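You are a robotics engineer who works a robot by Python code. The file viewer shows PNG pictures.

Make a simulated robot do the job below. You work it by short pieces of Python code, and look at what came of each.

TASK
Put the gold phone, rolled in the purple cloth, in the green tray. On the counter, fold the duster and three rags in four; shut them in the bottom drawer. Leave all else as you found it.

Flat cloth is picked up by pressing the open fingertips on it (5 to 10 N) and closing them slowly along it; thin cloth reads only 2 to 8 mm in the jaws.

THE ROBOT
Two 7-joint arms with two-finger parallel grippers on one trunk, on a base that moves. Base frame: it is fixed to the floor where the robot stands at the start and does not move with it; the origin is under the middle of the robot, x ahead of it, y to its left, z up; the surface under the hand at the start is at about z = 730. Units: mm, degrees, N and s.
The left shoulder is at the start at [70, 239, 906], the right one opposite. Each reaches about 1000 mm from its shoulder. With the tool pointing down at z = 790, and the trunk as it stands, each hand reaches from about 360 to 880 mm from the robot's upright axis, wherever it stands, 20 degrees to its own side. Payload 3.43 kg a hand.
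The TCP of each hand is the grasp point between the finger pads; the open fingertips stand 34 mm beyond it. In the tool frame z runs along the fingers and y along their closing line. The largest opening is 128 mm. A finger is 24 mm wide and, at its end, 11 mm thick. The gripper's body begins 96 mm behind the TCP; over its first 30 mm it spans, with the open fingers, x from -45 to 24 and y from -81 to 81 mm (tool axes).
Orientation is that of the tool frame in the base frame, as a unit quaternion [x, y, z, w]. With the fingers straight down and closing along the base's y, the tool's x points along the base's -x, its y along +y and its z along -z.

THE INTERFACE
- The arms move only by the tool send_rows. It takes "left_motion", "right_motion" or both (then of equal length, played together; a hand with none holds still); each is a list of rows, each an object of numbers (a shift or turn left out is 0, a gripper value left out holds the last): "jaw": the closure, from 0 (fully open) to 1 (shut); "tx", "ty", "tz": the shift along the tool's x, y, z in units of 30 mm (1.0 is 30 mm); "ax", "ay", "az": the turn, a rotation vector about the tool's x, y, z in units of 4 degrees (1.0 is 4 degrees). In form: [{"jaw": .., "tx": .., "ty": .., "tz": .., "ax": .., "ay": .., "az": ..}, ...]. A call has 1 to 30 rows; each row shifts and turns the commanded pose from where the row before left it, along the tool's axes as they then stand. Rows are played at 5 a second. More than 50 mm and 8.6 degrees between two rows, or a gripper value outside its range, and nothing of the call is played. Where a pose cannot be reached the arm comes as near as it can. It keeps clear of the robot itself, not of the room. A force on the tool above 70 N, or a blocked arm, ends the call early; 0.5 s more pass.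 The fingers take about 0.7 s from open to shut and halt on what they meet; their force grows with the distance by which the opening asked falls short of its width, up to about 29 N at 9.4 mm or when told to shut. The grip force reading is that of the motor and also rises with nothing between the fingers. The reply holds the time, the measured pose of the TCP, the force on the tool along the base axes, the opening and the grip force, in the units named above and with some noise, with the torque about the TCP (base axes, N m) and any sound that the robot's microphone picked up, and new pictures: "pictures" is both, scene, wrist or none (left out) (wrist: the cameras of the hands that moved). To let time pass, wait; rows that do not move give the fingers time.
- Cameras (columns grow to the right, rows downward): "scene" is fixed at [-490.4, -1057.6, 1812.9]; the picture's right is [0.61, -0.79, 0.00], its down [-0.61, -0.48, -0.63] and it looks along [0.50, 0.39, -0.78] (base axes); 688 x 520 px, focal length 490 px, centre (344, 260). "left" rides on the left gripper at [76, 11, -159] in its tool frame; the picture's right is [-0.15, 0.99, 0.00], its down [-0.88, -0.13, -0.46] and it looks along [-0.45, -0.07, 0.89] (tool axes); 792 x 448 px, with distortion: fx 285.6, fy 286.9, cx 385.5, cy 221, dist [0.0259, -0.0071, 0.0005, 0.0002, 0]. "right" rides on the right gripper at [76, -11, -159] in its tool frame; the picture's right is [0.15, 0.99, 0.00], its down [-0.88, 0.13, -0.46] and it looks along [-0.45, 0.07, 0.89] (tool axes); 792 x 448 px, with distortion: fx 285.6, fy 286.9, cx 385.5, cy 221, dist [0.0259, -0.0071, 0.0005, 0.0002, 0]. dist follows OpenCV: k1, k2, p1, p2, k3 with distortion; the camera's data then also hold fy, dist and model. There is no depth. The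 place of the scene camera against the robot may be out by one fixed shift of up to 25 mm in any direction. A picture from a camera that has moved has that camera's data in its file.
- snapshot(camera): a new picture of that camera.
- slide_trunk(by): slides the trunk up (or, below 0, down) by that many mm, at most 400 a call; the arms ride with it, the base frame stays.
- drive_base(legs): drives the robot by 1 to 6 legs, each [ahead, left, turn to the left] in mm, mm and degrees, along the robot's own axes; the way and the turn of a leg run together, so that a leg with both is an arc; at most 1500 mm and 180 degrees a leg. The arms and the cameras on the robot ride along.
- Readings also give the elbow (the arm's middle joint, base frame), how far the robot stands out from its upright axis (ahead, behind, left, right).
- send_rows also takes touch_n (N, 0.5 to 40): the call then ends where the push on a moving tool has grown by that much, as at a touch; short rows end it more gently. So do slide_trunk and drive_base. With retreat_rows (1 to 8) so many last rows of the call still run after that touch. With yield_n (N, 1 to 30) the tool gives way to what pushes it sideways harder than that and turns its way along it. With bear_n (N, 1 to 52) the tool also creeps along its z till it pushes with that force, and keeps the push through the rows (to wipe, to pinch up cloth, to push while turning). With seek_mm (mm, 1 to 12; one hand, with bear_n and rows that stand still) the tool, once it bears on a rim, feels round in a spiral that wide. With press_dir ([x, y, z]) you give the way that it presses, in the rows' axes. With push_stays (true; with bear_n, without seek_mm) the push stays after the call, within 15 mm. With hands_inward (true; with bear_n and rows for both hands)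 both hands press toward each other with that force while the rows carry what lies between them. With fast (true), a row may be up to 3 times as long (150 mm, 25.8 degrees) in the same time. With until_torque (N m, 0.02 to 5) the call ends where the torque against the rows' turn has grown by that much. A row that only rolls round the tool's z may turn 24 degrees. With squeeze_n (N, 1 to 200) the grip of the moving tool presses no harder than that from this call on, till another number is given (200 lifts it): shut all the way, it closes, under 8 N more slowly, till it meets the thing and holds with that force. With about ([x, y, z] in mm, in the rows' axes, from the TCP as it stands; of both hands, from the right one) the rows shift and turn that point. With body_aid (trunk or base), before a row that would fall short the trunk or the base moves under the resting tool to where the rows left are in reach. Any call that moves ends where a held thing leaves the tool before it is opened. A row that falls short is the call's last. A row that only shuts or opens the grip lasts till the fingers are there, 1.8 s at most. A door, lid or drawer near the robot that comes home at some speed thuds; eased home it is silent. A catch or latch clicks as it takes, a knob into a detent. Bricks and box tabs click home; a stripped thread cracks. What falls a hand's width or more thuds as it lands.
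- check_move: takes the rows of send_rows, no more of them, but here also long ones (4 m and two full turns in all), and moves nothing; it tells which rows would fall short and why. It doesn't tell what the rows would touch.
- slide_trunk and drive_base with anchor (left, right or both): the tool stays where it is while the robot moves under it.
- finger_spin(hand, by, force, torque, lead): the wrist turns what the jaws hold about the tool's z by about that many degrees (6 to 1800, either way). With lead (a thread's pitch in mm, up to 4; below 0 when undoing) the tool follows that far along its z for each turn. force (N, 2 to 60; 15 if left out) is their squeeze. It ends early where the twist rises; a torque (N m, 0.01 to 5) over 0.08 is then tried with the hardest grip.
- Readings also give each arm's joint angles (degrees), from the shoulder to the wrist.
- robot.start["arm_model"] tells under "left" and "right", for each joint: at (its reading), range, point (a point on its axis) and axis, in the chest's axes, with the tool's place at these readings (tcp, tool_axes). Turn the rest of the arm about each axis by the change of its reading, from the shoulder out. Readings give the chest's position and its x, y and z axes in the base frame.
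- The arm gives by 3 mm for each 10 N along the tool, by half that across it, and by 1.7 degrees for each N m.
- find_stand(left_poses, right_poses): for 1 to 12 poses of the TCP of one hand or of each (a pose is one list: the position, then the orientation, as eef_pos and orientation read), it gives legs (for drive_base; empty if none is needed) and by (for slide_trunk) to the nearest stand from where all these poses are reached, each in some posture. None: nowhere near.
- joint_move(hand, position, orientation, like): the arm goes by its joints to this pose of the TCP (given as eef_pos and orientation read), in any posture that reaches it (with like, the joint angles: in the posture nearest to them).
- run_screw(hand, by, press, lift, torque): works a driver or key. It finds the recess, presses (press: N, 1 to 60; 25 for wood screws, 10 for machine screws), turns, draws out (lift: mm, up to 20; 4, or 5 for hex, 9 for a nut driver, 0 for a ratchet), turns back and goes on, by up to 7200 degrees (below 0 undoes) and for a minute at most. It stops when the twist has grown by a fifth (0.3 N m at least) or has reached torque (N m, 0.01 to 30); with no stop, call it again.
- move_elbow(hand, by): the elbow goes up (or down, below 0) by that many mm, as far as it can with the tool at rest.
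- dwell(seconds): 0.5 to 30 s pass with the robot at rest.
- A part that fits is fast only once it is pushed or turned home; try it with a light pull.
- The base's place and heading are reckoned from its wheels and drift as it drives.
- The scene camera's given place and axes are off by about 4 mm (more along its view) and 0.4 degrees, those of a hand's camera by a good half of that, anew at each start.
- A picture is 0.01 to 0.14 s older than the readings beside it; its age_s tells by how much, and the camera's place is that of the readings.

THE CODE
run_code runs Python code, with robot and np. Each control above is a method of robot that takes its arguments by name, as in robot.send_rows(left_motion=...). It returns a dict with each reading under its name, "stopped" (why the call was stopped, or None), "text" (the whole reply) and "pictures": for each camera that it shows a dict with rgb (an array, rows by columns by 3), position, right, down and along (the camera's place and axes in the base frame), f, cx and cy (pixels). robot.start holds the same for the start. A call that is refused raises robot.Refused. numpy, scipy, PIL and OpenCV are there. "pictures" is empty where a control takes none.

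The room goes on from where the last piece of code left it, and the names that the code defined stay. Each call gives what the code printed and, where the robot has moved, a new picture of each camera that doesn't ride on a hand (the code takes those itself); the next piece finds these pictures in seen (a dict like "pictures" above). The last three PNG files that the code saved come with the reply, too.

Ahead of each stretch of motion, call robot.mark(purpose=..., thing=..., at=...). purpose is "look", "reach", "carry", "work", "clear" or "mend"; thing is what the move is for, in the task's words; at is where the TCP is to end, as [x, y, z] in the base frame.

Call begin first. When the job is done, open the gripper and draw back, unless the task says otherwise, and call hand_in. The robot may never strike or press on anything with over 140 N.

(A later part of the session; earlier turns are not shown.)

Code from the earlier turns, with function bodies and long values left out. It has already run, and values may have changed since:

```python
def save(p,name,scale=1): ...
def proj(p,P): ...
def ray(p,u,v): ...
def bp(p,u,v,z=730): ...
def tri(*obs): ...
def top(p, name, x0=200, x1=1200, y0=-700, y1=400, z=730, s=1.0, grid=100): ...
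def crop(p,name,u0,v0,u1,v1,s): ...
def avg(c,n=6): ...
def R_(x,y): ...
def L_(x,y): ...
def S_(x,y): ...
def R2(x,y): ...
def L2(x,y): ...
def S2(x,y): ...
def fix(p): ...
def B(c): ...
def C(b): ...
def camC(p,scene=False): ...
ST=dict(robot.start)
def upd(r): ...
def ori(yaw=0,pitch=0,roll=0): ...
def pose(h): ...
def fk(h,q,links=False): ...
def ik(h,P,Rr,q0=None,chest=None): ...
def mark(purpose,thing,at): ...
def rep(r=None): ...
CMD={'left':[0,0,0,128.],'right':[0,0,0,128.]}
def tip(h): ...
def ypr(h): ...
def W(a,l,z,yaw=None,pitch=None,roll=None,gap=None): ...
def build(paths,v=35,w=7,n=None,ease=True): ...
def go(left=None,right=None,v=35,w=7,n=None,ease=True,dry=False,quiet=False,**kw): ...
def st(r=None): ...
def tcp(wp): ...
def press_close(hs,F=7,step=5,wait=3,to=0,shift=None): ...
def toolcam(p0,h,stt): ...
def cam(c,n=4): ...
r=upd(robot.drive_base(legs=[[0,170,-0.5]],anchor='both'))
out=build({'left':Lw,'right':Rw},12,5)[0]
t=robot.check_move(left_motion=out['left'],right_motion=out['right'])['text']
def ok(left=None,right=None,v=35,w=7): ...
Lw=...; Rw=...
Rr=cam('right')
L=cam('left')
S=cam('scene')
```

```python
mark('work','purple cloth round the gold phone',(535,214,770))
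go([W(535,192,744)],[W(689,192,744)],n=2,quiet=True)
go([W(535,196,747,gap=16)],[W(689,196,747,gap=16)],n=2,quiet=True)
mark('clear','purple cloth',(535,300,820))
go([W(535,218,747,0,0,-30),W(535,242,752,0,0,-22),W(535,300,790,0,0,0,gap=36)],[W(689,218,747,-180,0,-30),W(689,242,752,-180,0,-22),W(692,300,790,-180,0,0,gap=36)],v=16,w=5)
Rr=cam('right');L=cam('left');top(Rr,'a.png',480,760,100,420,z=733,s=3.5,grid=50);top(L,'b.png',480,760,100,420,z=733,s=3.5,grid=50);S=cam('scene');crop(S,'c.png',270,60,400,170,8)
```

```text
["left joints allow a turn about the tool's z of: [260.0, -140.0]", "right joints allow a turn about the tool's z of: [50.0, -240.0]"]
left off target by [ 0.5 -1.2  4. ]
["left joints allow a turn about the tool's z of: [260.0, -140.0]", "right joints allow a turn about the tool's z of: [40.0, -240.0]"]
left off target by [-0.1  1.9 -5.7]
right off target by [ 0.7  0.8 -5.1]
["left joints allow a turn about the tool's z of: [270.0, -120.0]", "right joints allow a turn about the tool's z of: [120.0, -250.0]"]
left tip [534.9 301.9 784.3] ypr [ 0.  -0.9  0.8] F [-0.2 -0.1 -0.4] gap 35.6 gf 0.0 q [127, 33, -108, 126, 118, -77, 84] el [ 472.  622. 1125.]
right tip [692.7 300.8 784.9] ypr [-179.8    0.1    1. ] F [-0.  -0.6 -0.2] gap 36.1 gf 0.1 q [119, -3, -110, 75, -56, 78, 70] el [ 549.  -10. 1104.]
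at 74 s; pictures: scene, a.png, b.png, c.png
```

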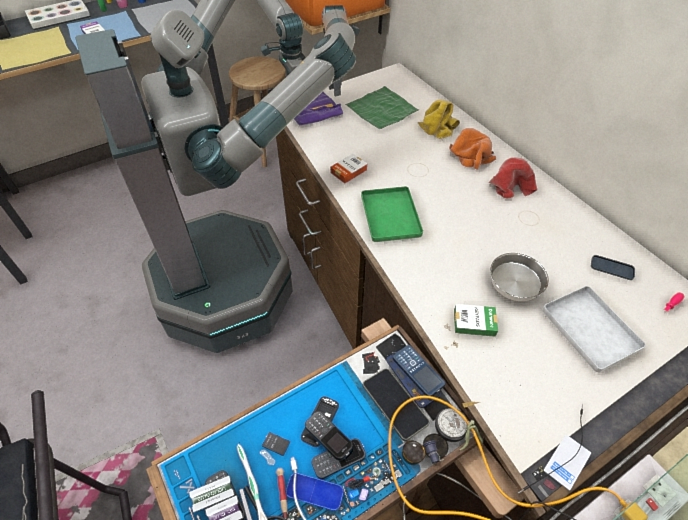

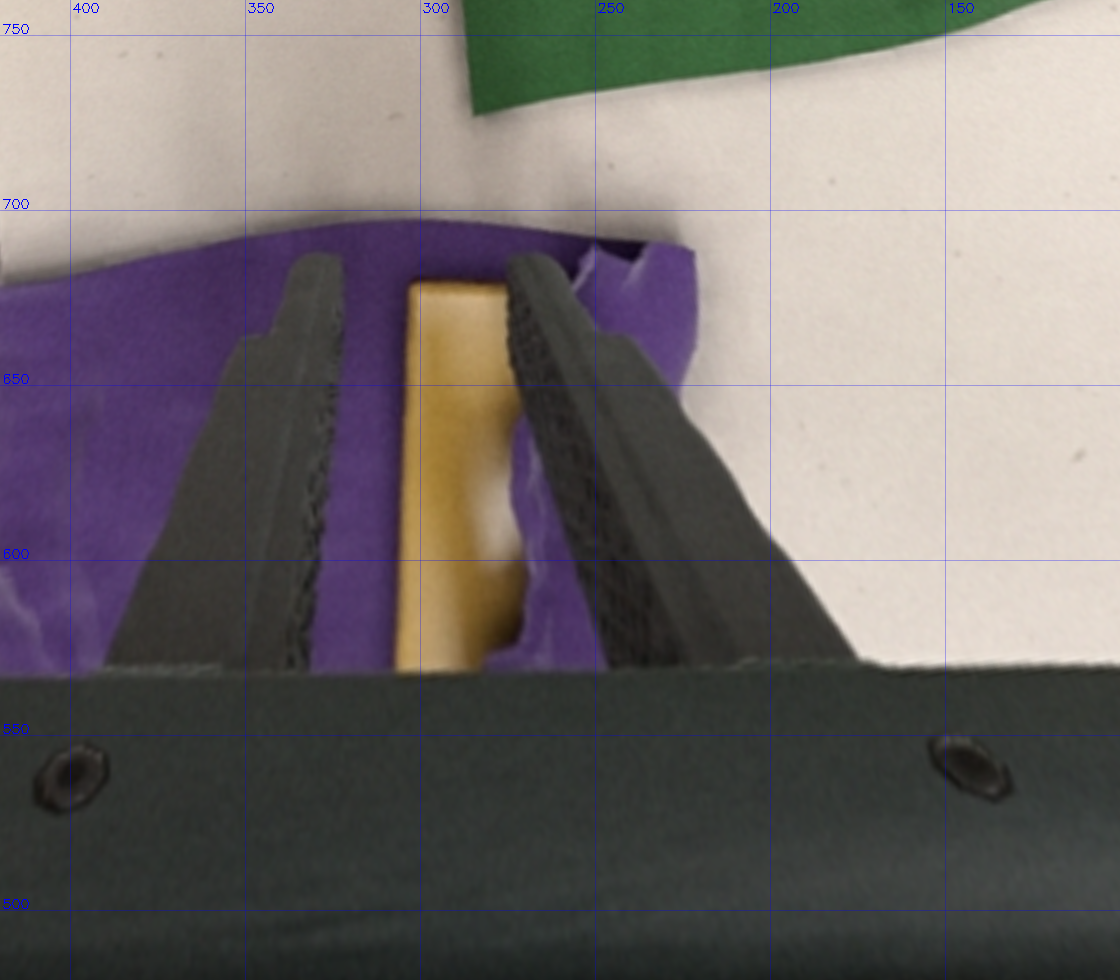

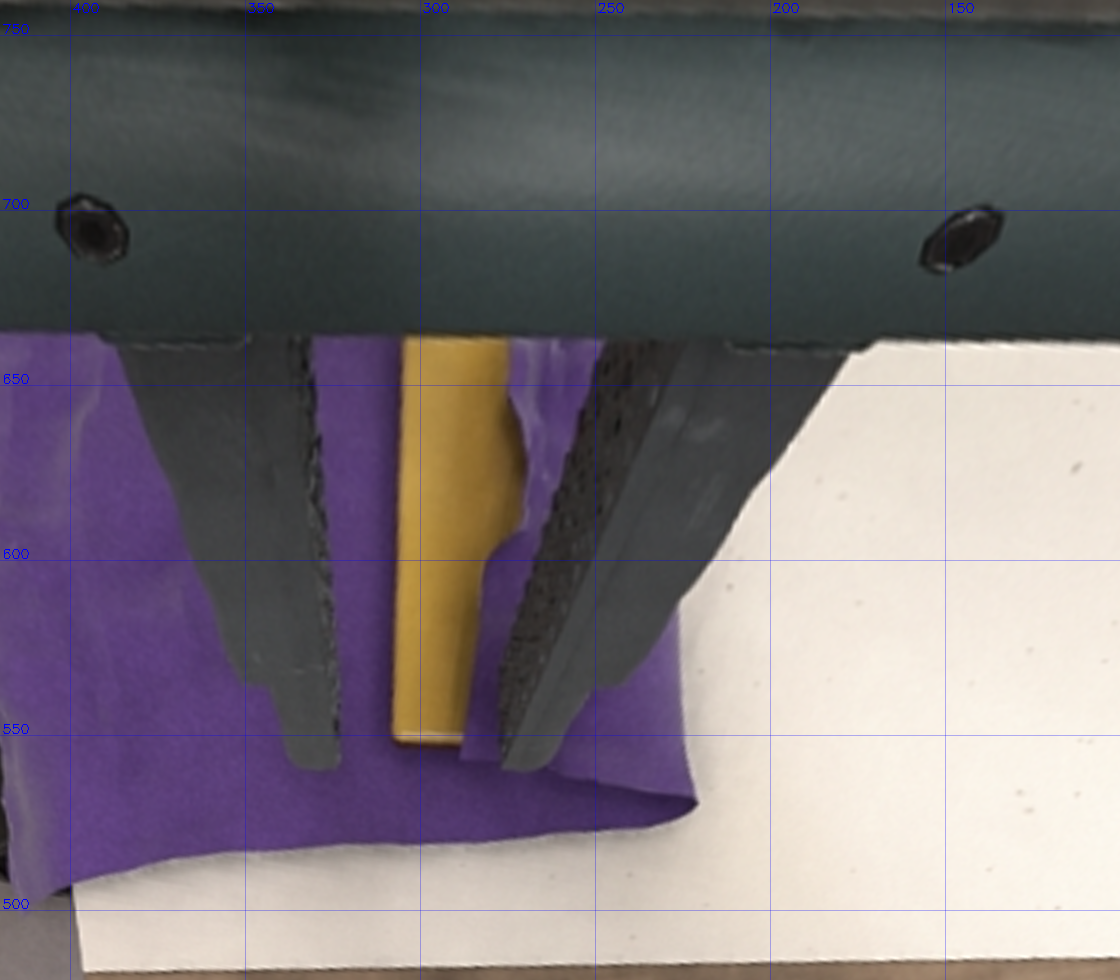

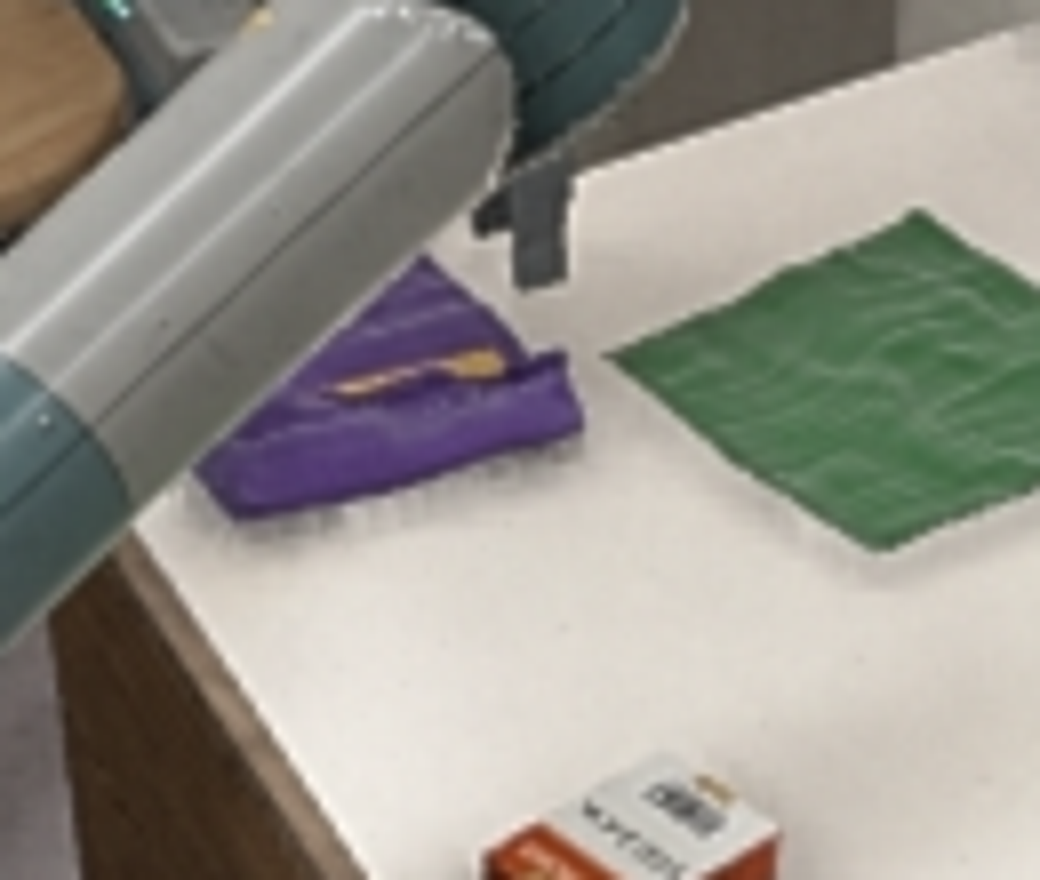

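```python
def cmdpose(h):
    p,R=pose(h);F=C(ST[h+'_contact_force'])
    if np.linalg.norm(F)>3:
        p=p-R.apply(R.inv().apply(F)*[.15,.15,.4])
    return p,R
import inspect
_build=build
def build(paths,v=35,w=7,n=None,ease=True):
    out,K,traj=_build(paths,v,w,n,ease)
    for h in out:
        p,R=pose(h);d=R.inv().apply(p-cmdpose(h)[0])/30
        r=out[h][0];r['tx']+=float(d[0]);r['ty']+=float(d[1]);r['tz']+=float(d[2])
    return out,K,traj
def go(left=None,right=None,v=35,w=7,n=None,ease=True,quiet=False,**kw):
    paths={h:p for h,p in(('left',left),('right',right)) if p}
    out,K,traj=build(paths,v,w,n,ease);N=len(next(iter(out.values())))
    for i in range(0,N,30):
        r=upd(robot.send_rows(**{h+'_motion':x[i:i+30] for h,x in out.items()},**kw))
        if r['stopped']: break
    for h in paths:
        CMD[h]=list(K[h][-1][3:])
        e=tip(h)-K[h][-1][:3]
        if np.linalg.norm(e)>4: print(h,'off target by',e)
    extra=[x for x in r['text'].split('\n') if not any(x.startswith(k) for k in('t:','left_','right_','trunk','robot x','stands','chest','left joints','right joints'))]
    if extra: print(extra)
    if not quiet: st(r)
    return r
def grip(h,gap=0,n=1,**kw):
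    hs=[h] if isinstance(h,str) else h
    rows={x+'_motion':[dict(jaw=float(1-g/128)) for g in np.linspace(CMD[x][3],gap,n+1)[1:]] for x in hs}
    r=upd(robot.send_rows(**rows,**kw))
    for x in hs: CMD[x][3]=gap;print(x,'gap',r[x+'_finger_gap'],'gf',r[x+'_gripper_force'],r['stopped'])
    return r
Lw=[W(500,310,810),W(490,320,820)];Rw=[W(640,272,775,-181,gap=104),W(625,268,734.5)]
if ok(Lw,Rw):
    mark('mend','gold phone in the purple cloth',tcp(Rw[-1]))
    go(Lw,Rw,v=22)
    Rr=cam('right');top(Rr,'a.png',480,760,100,420,z=735,s=3.5,grid=50);L=cam('left');save(L,'b.png',1.5)
```

```text
left tip [489.9 319.8 819.1] ypr [ 0.  -0.9  0.8] F [ 0.4 -0.   0.4] gap 35.6 gf 0.0 q [133, 37, -106, 131, 124, -79, 86] el [ 438.  644. 1146.]
right tip [624.9 268.6 733.7] ypr [-181.1    0.3    0.9] F [-0.  -0.4  0.6] gap 102.4 gf 0.1 q [121, 2, -113, 96, -59, 67, 83] el [ 545.  -48. 1116.]
at 76 s; pictures: scene, a.png, b.png
```

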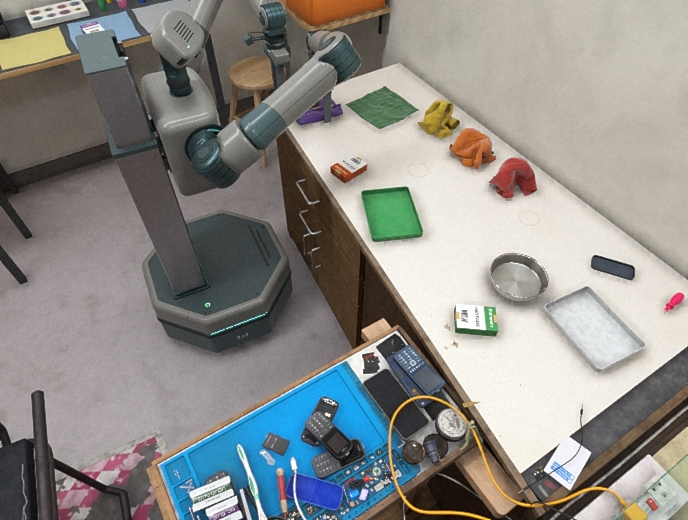

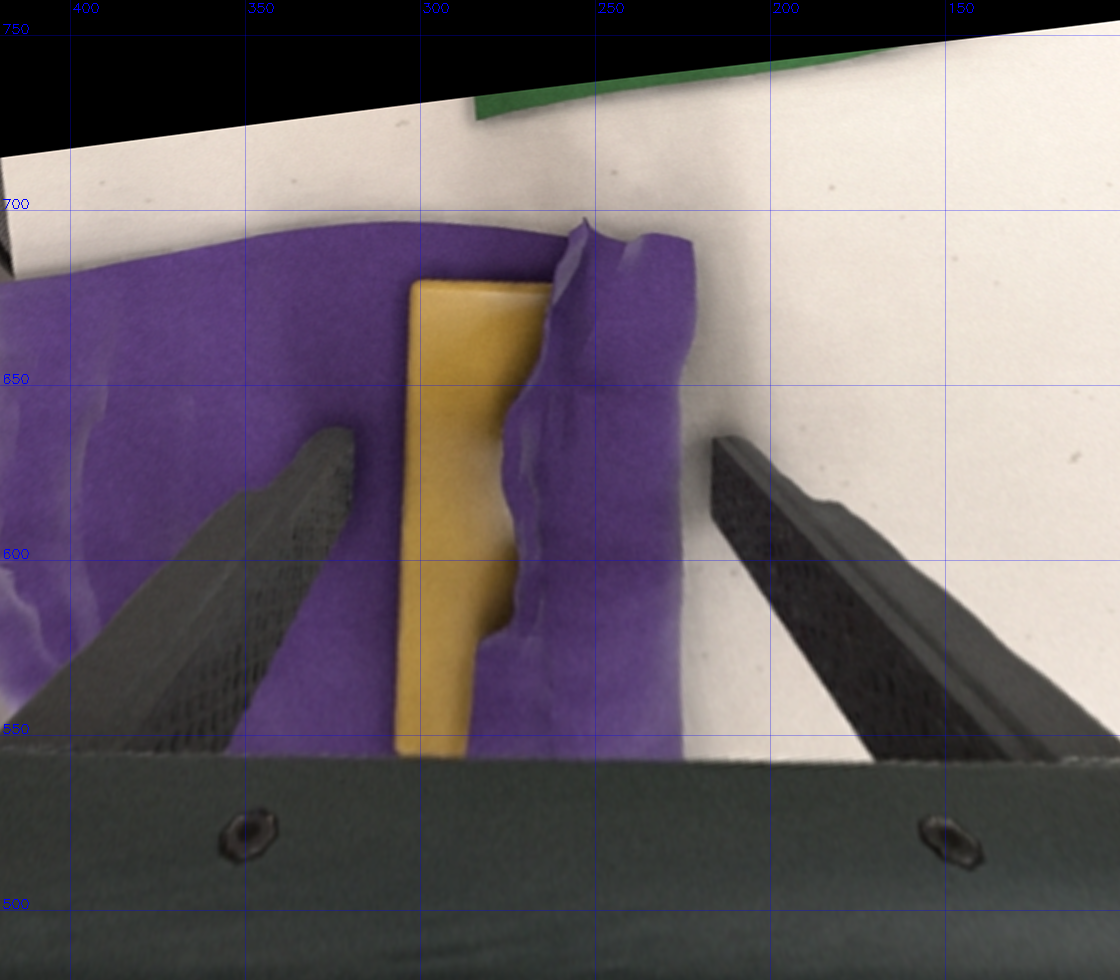

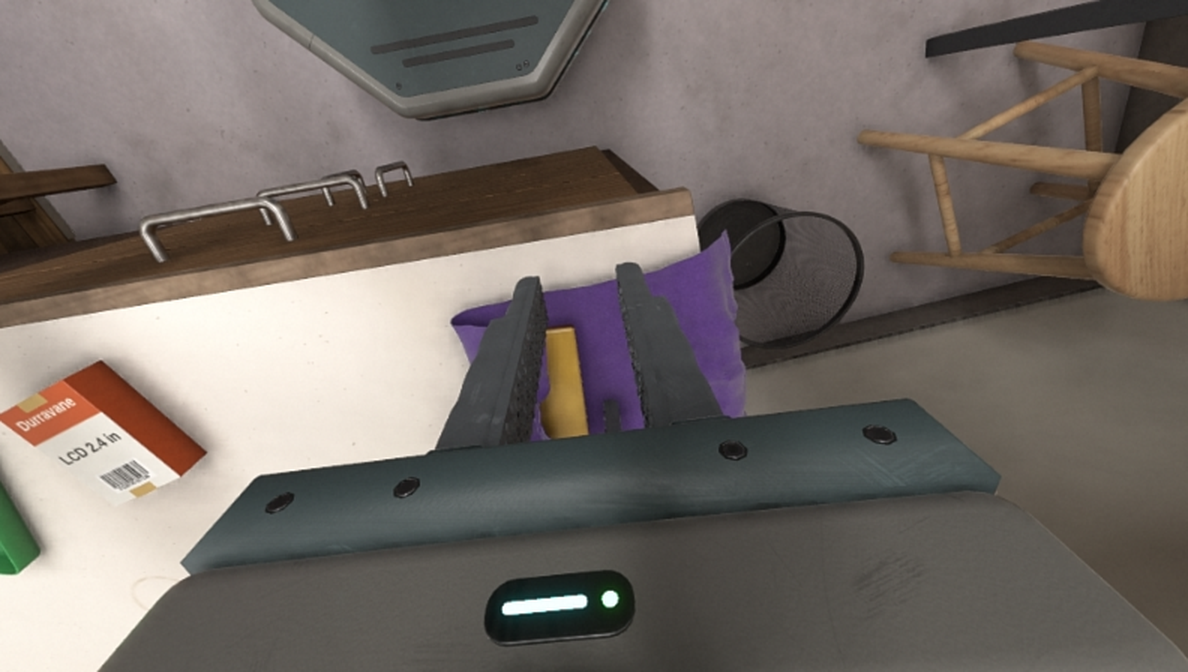

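```python
go(right=[W(625,271,733.5,-181,0,0,gap=72)],n=5,quiet=True)
grip('right',0)
mark('mend','gold phone in the purple cloth',(630,165,769))
go([W(520,335,800,0,0,0,gap=36)],[W(630,165,735,-180,0,0)],v=16)
Rr=cam('right');top(Rr,'a.png',480,760,100,420,z=733,s=3.5,grid=50);L=cam('left');top(L,'b.png',480,760,100,420,z=733,s=3.5,grid=50)
```

```text
right gap 66.6 gf 29.4 None
left tip [520.4 334.6 799.8] ypr [0.1 0.2 0.1] F [-0.  -0.6  0.3] gap 35.6 gf 0.1 q [130, 39, -108, 130, 119, -78, 82] el [ 443.  660. 1123.]
right tip [629.7 165.1 734.1] ypr [-179.8    0.1    0. ] F [ 0.1  0.3 -0.2] gap 66.6 gf 29.0 q [123, 14, -117, 106, -62, 67, 78] el [ 535. -140. 1124.]
at 88 s; pictures: scene, a.png, b.png
```

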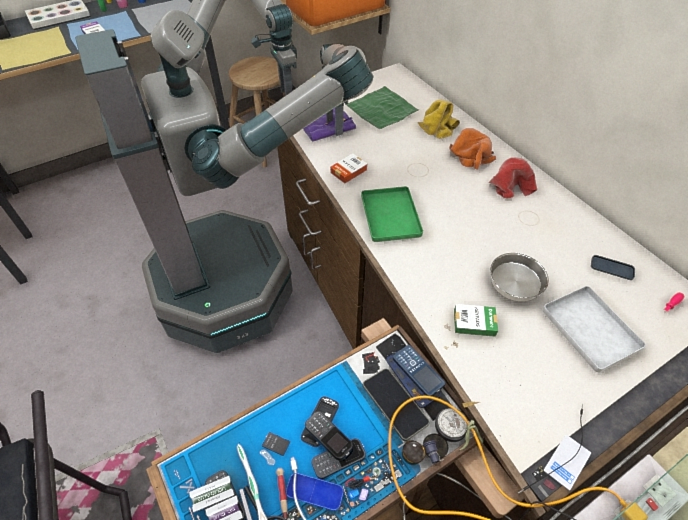

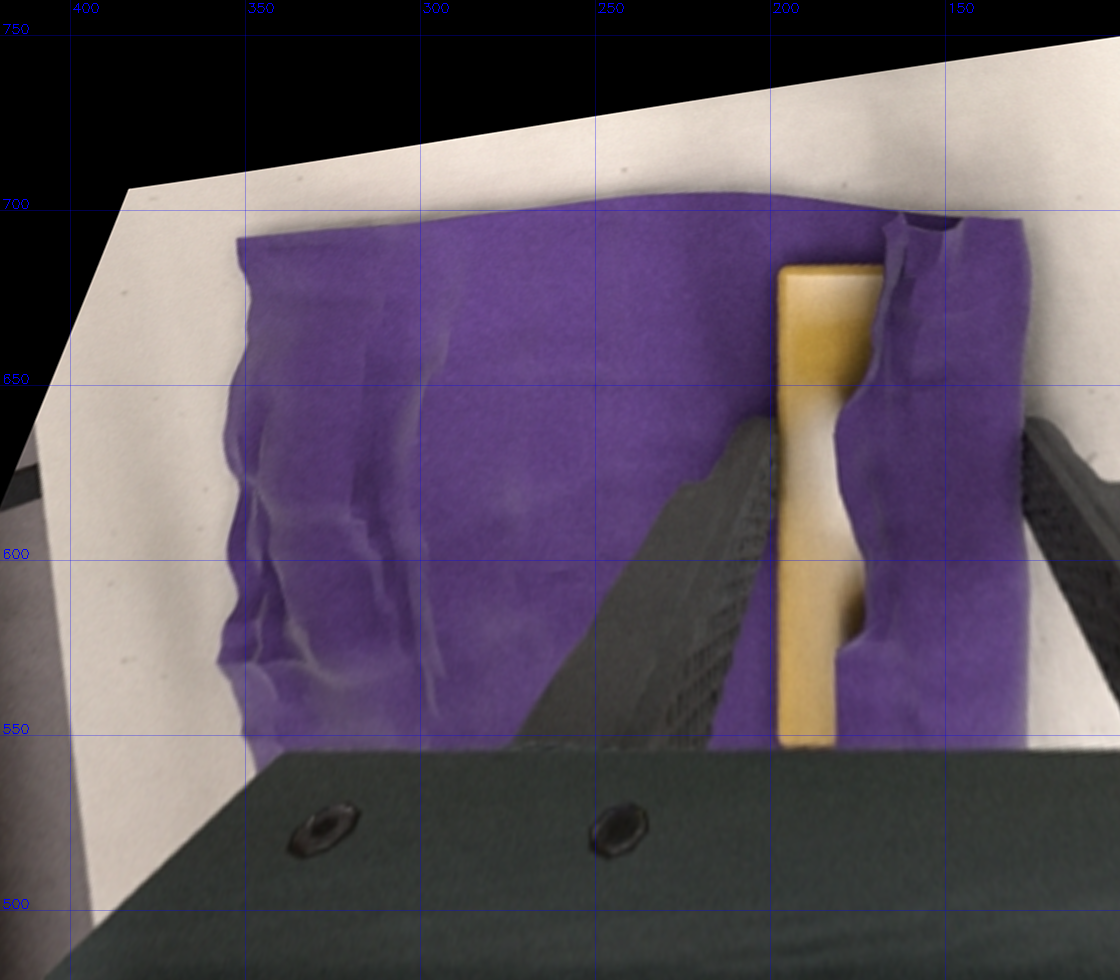

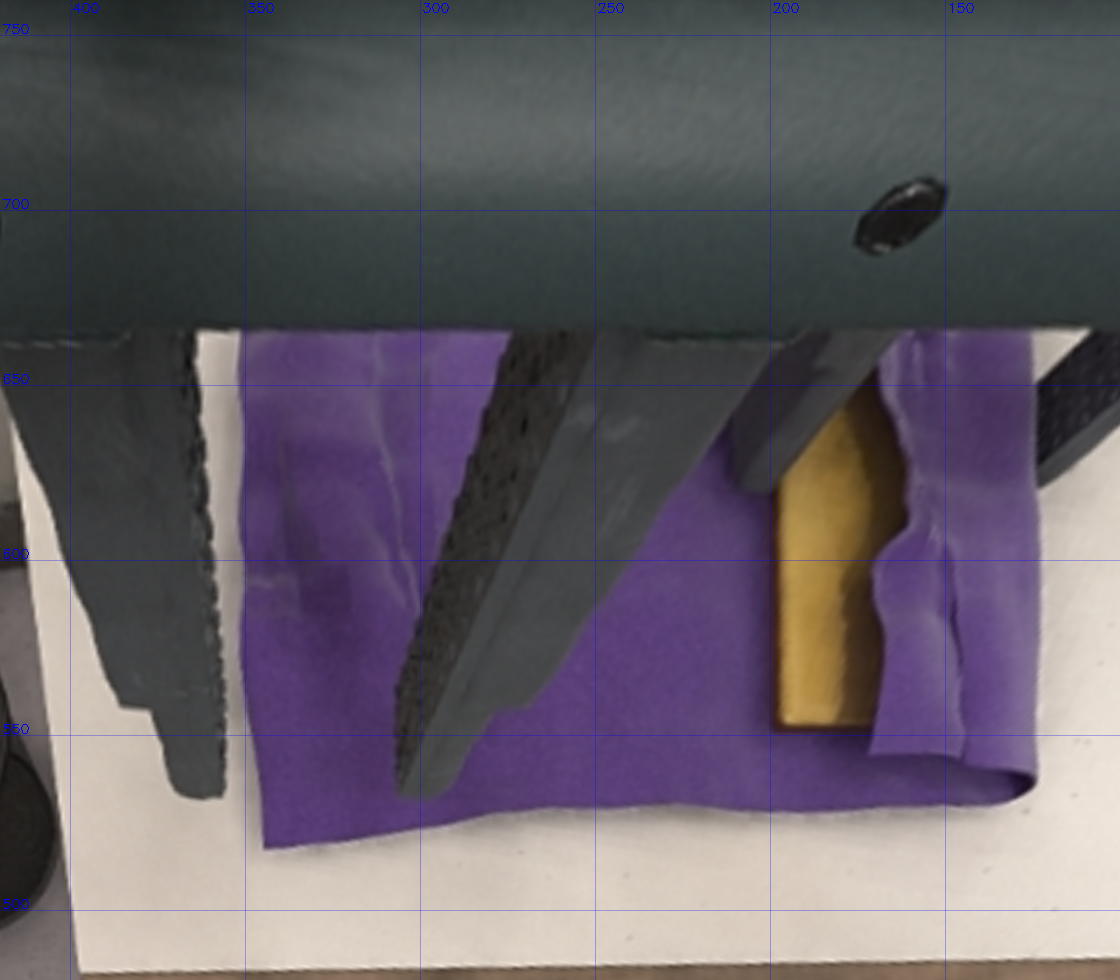

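```python
mark('clear','gold phone in the purple cloth',(630,165,800))
CMD['right'][3]=66
go(right=[W(630,165,734,gap=80)],n=2,quiet=True)
Lw=[W(520,332,790,0,0,0,gap=36),W(521,326,765),W(521,323,750),W(521,322,734)];Rw=[W(632,167,772,gap=80),W(670,260,782,gap=50),W(690,328,752,gap=36),W(690,329,734)]
mark('reach','purple cloth',tcp(Rw[-1]))
if ok(Lw,Rw,25):
    go(Lw,Rw,v=25,quiet=True)
    press_close(['left','right'],step=4.5,F=8,shift={'left':(0,-12),'right':(0,-12)})
    Rr=cam('right');top(Rr,'a.png',480,760,100,420,z=733,s=3.5,grid=50);L=cam('left');top(L,'b.png',480,760,100,420,z=733,s=3.5,grid=50)
```

```text
['t: 94.2']
left tip [520.8 311.  731.3] ypr [ 0.1 -0.2 -0.1] F [0.4 1.7 7.4] gap 0.0 gf 21.4 q [123, 35, -111, 132, 110, -72, 89] el [ 482.  632. 1098.]
right tip [689.7 319.  730.8] ypr [-179.9   -0.1    0.2] F [-0.3  1.7  8.6] gap 0.0 gf 22.5 q [115, -6, -113, 75, -58, 74, 72] el [ 559.   13. 1076.]
at 94 s; pictures: scene, a.png, b.png
```

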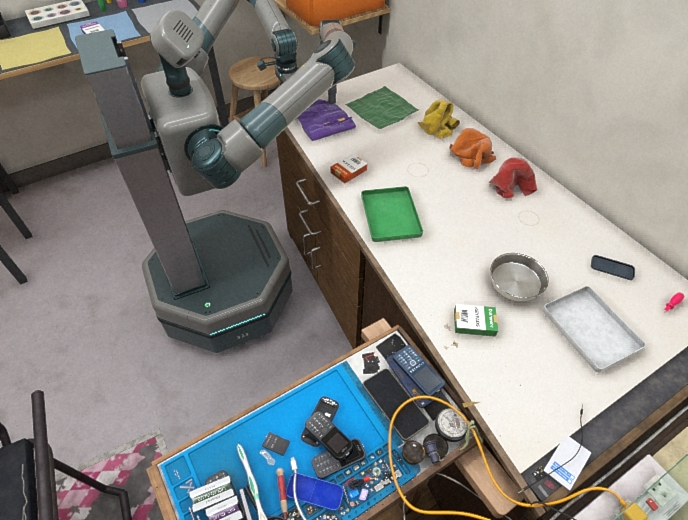

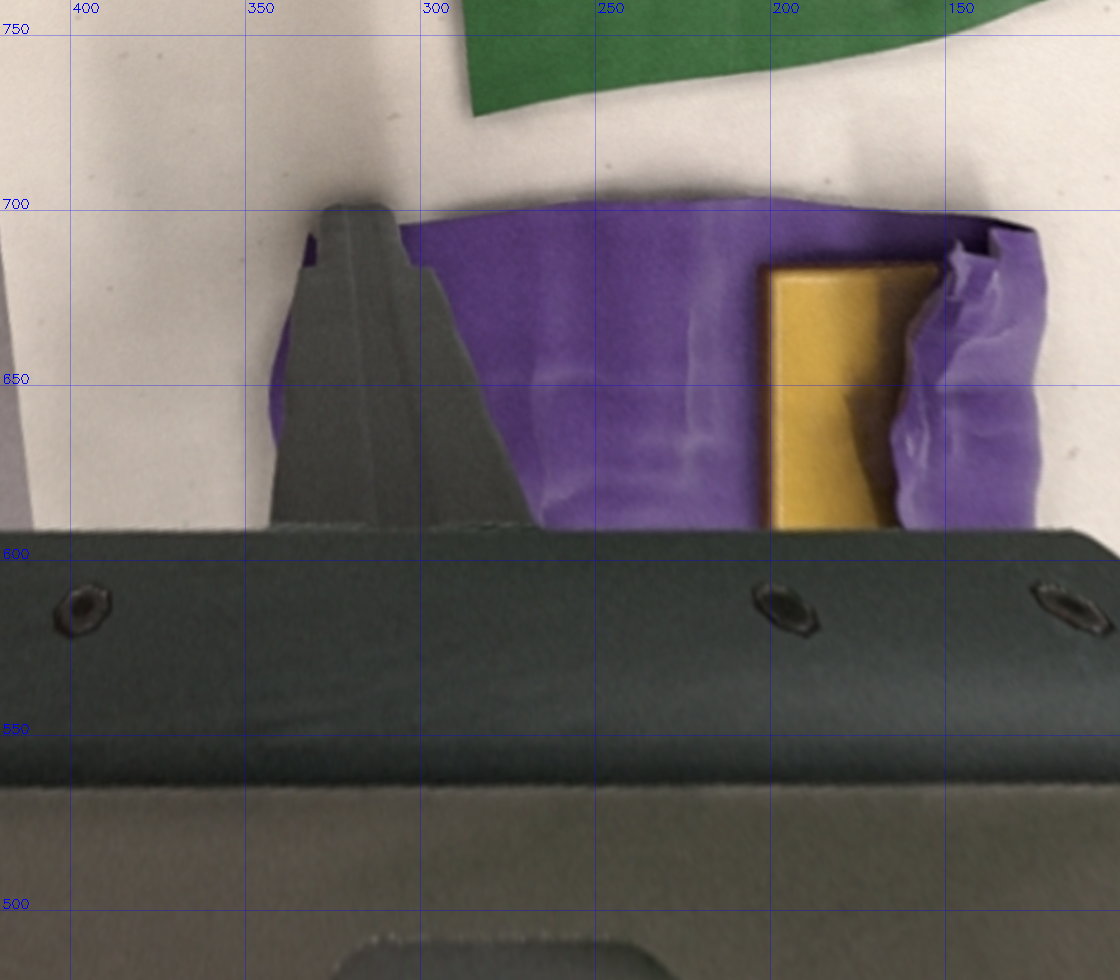

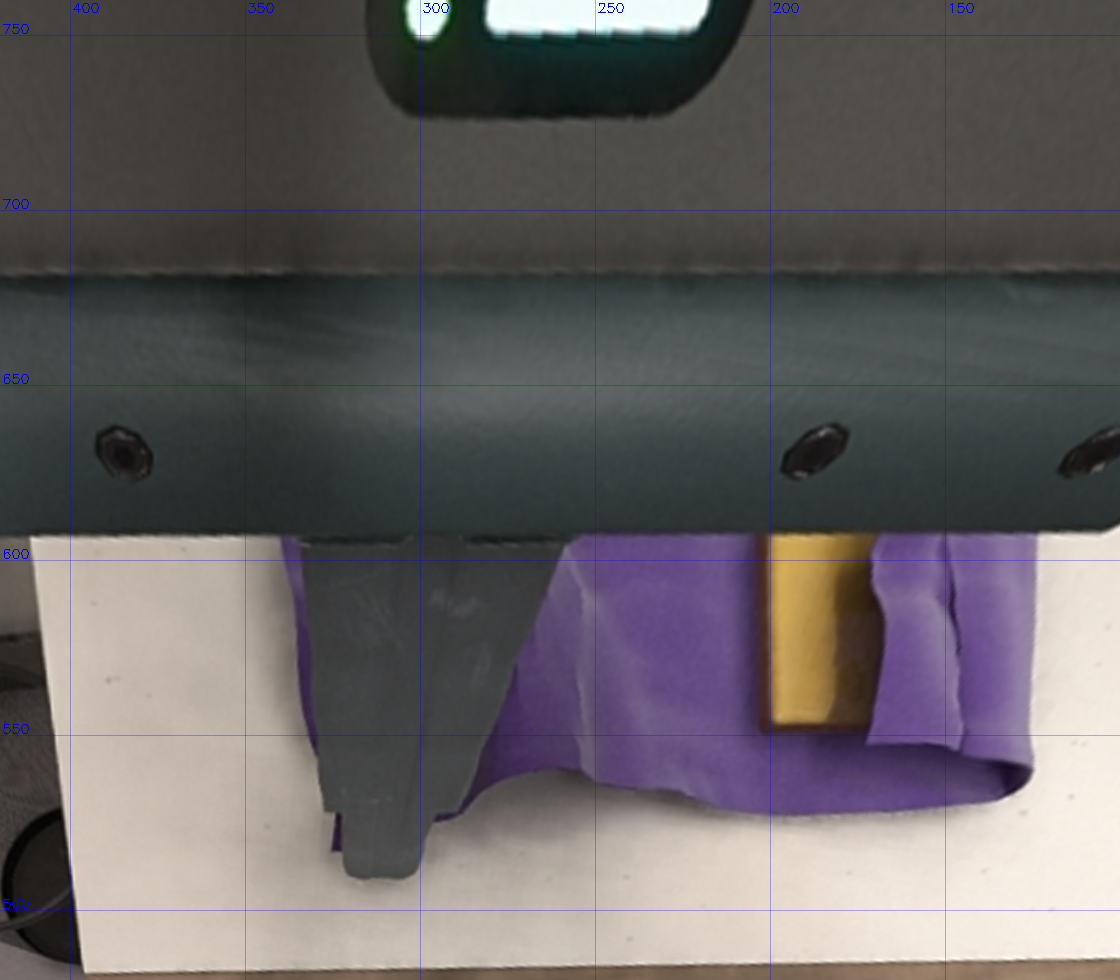

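```python
mark('mend','purple cloth',(528,303,775))
go([W(523,309,742,gap=20),W(528,303,742,gap=48)],[W(689,317,742,gap=20),W(686,310,742,gap=48)],n=4,quiet=True)
Rr=cam('right');top(Rr,'a.png',480,760,100,420,z=732,s=3.5,grid=50);L=cam('left');top(L,'b.png',480,760,100,420,z=732,s=3.5,grid=50)
```

```text
at 96 s; pictures: scene, a.png, b.png
```

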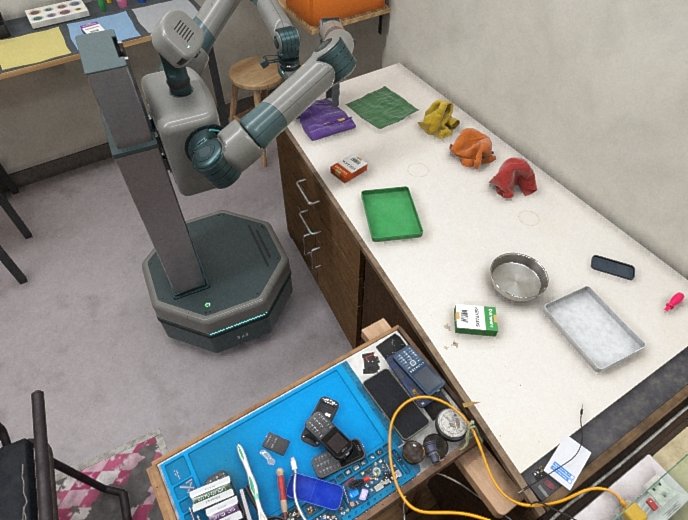

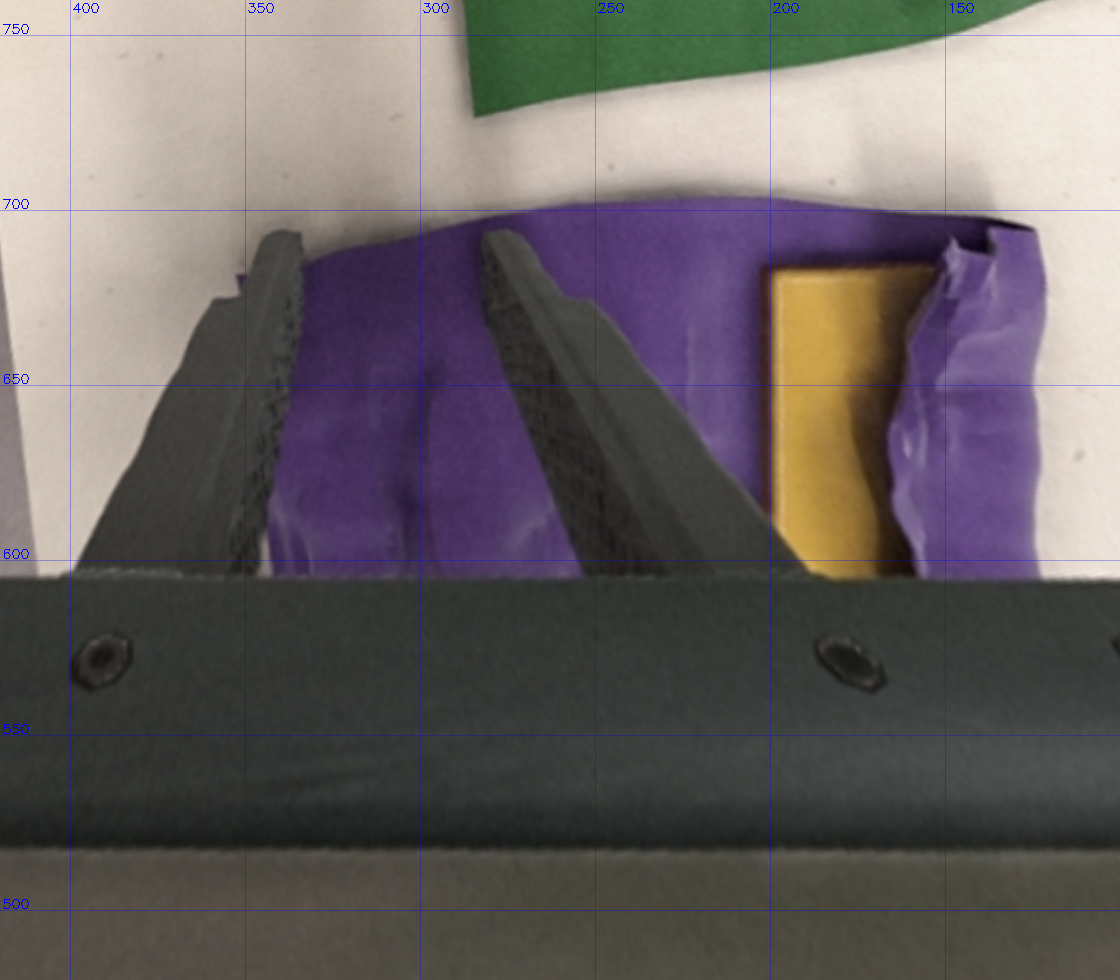

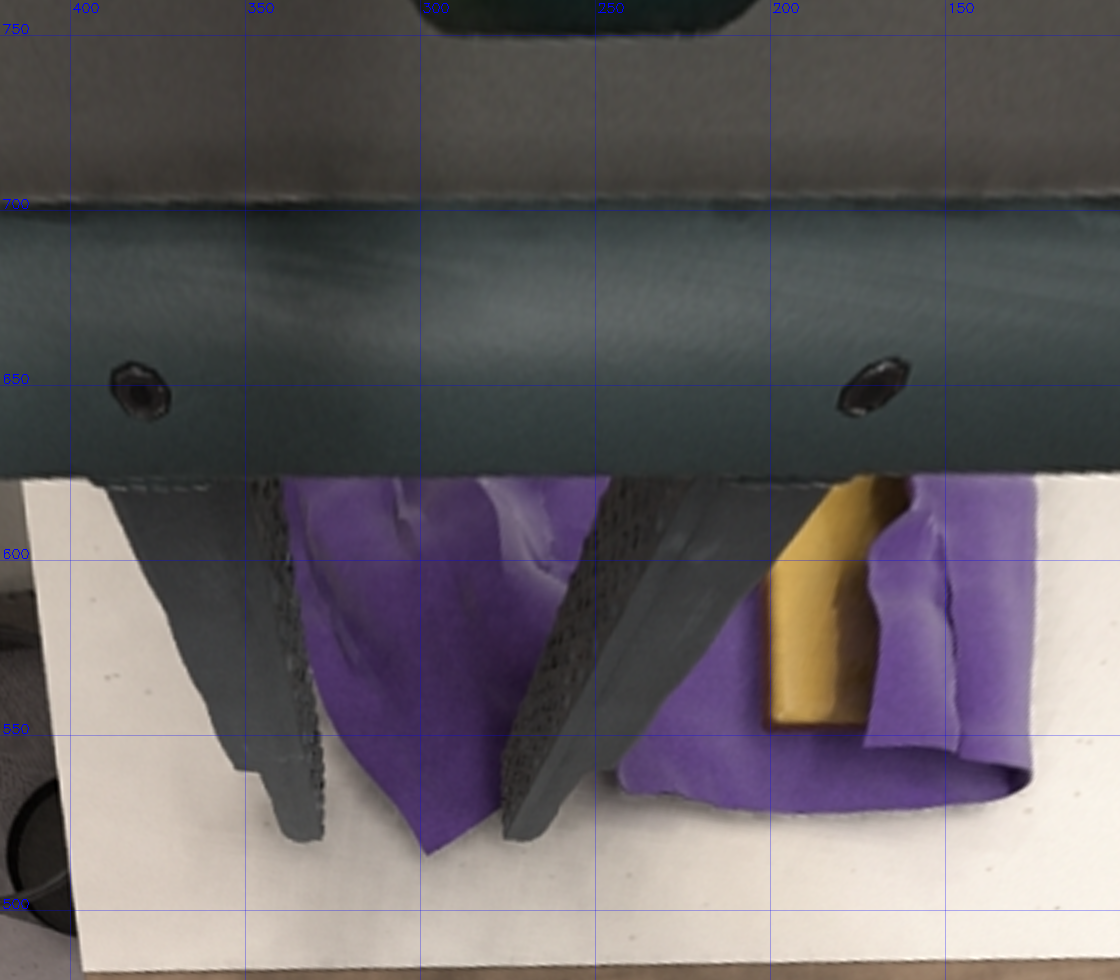

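```python
Lw=[W(546,290,742),W(549,288,734)];Rw=[W(681,320,742),W(680,321,734)]
if ok(Lw,Rw,15):
    go(Lw,Rw,v=15,quiet=True)
    press_close(['left','right'],step=4,F=7,wait=4)
    Rr=cam('right');top(Rr,'a.png',480,760,100,420,z=732,s=3.5,grid=50);L=cam('left');top(L,'b.png',480,760,100,420,z=732,s=3.5,grid=50)
```

```text
['t: 120.4']
left tip [549.1 287.  731.4] ypr [-0.2  0.1 -0.6] F [1.2 0.4 5.9] gap 2.1 gf 18.1 q [121, 31, -110, 127, 110, -72, 87] el [ 499.  612. 1093.]
right tip [680.1 321.  730.8] ypr [-179.9    0.1   -0.2] F [-1.1 -0.5  7.3] gap 2.5 gf 2.9 q [116, -6, -112, 76, -58, 74, 74] el [ 557.   14. 1079.]
at 120 s; pictures: scene, a.png, b.png
```

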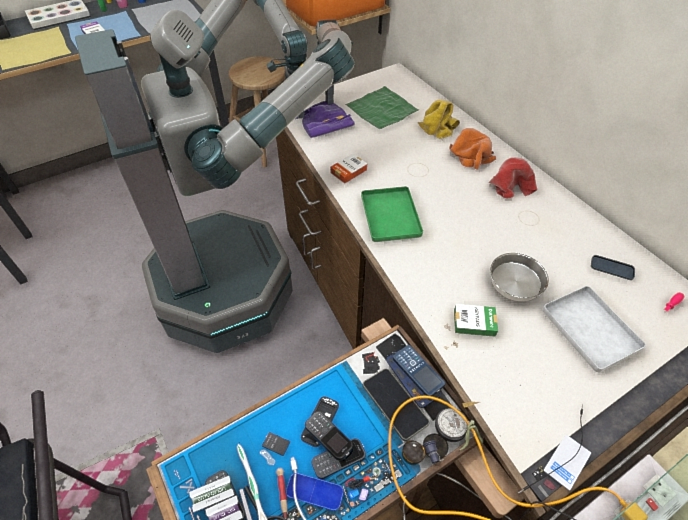

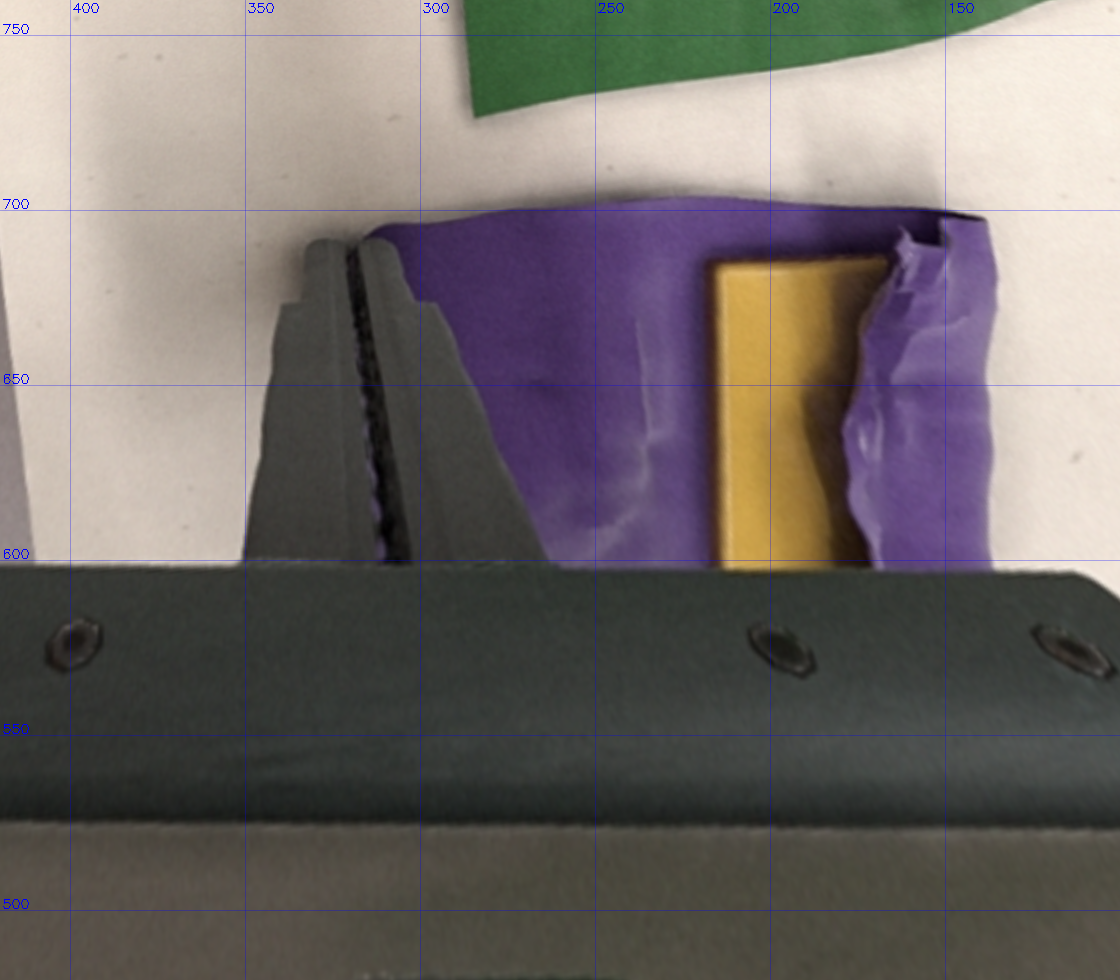

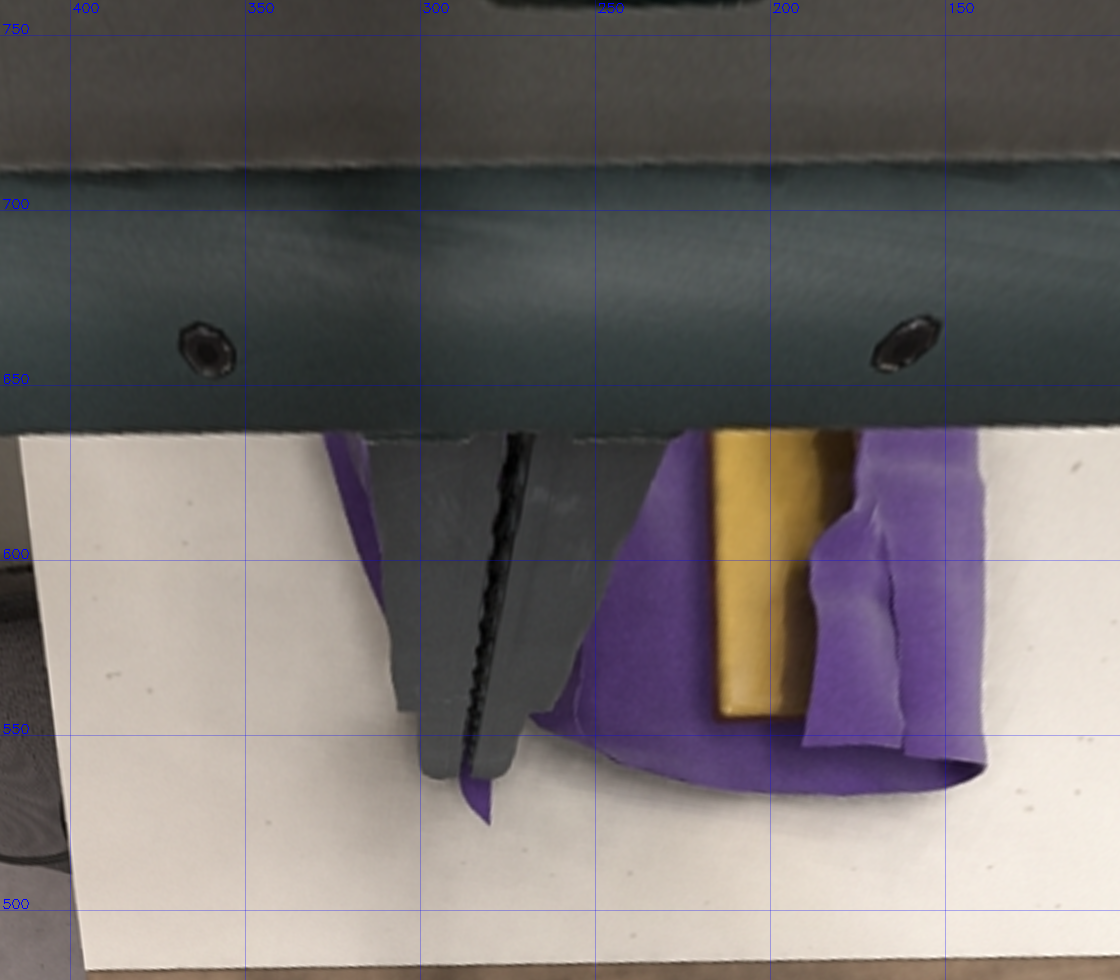

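```python
import time
def arcpath(c_l,c_z,r,a,angs,yaw,lean,a0=None):
    return [W(a,c_l+r*np.cos(np.radians(t)),c_z+r*np.sin(np.radians(t)),yaw,0,lean*max(0,t-20)/(angs[-1]-20)) for t in angs]
angs=[15,45,75,105,135,160]
for lean in(36,28,20,10):
    Lw=arcpath(216,736,82,540,angs,0,lean);Rw=arcpath(216,736,98,688,angs,-180,lean)
    Lw[0][0]=544;Rw[0][0]=684
    if ok(Lw,Rw,20,6): break
print(lean)
mark('work','purple cloth round the gold phone',tcp(Rw[-1]))
go(Lw,Rw,v=20,w=6)
Rr=cam('right');L=cam('left');save(Rr,'a.png',1.5);save(L,'b.png',1.5);S=cam('scene');crop(S,'c.png',270,60,400,170,8)
```

```text
36
left tip [541.  137.2 763.4] ypr [-0.2  0.2 36.4] F [ 3.3  0.6 -0.9] gap 2.0 gf 29.1 q [124, -14, -112, 94, 126, -98, 91] el [ 514.  284. 1125.]
right tip [686.8 122.1 768.4] ypr [-179.8   -0.2   36.1] F [-5.5  0.6 -1.1] gap 2.0 gf 29.5 q [109, 41, -103, 106, -58, 54, 56] el [ 503. -321. 1009.]
at 124 s; pictures: scene, a.png, b.png, c.png
```

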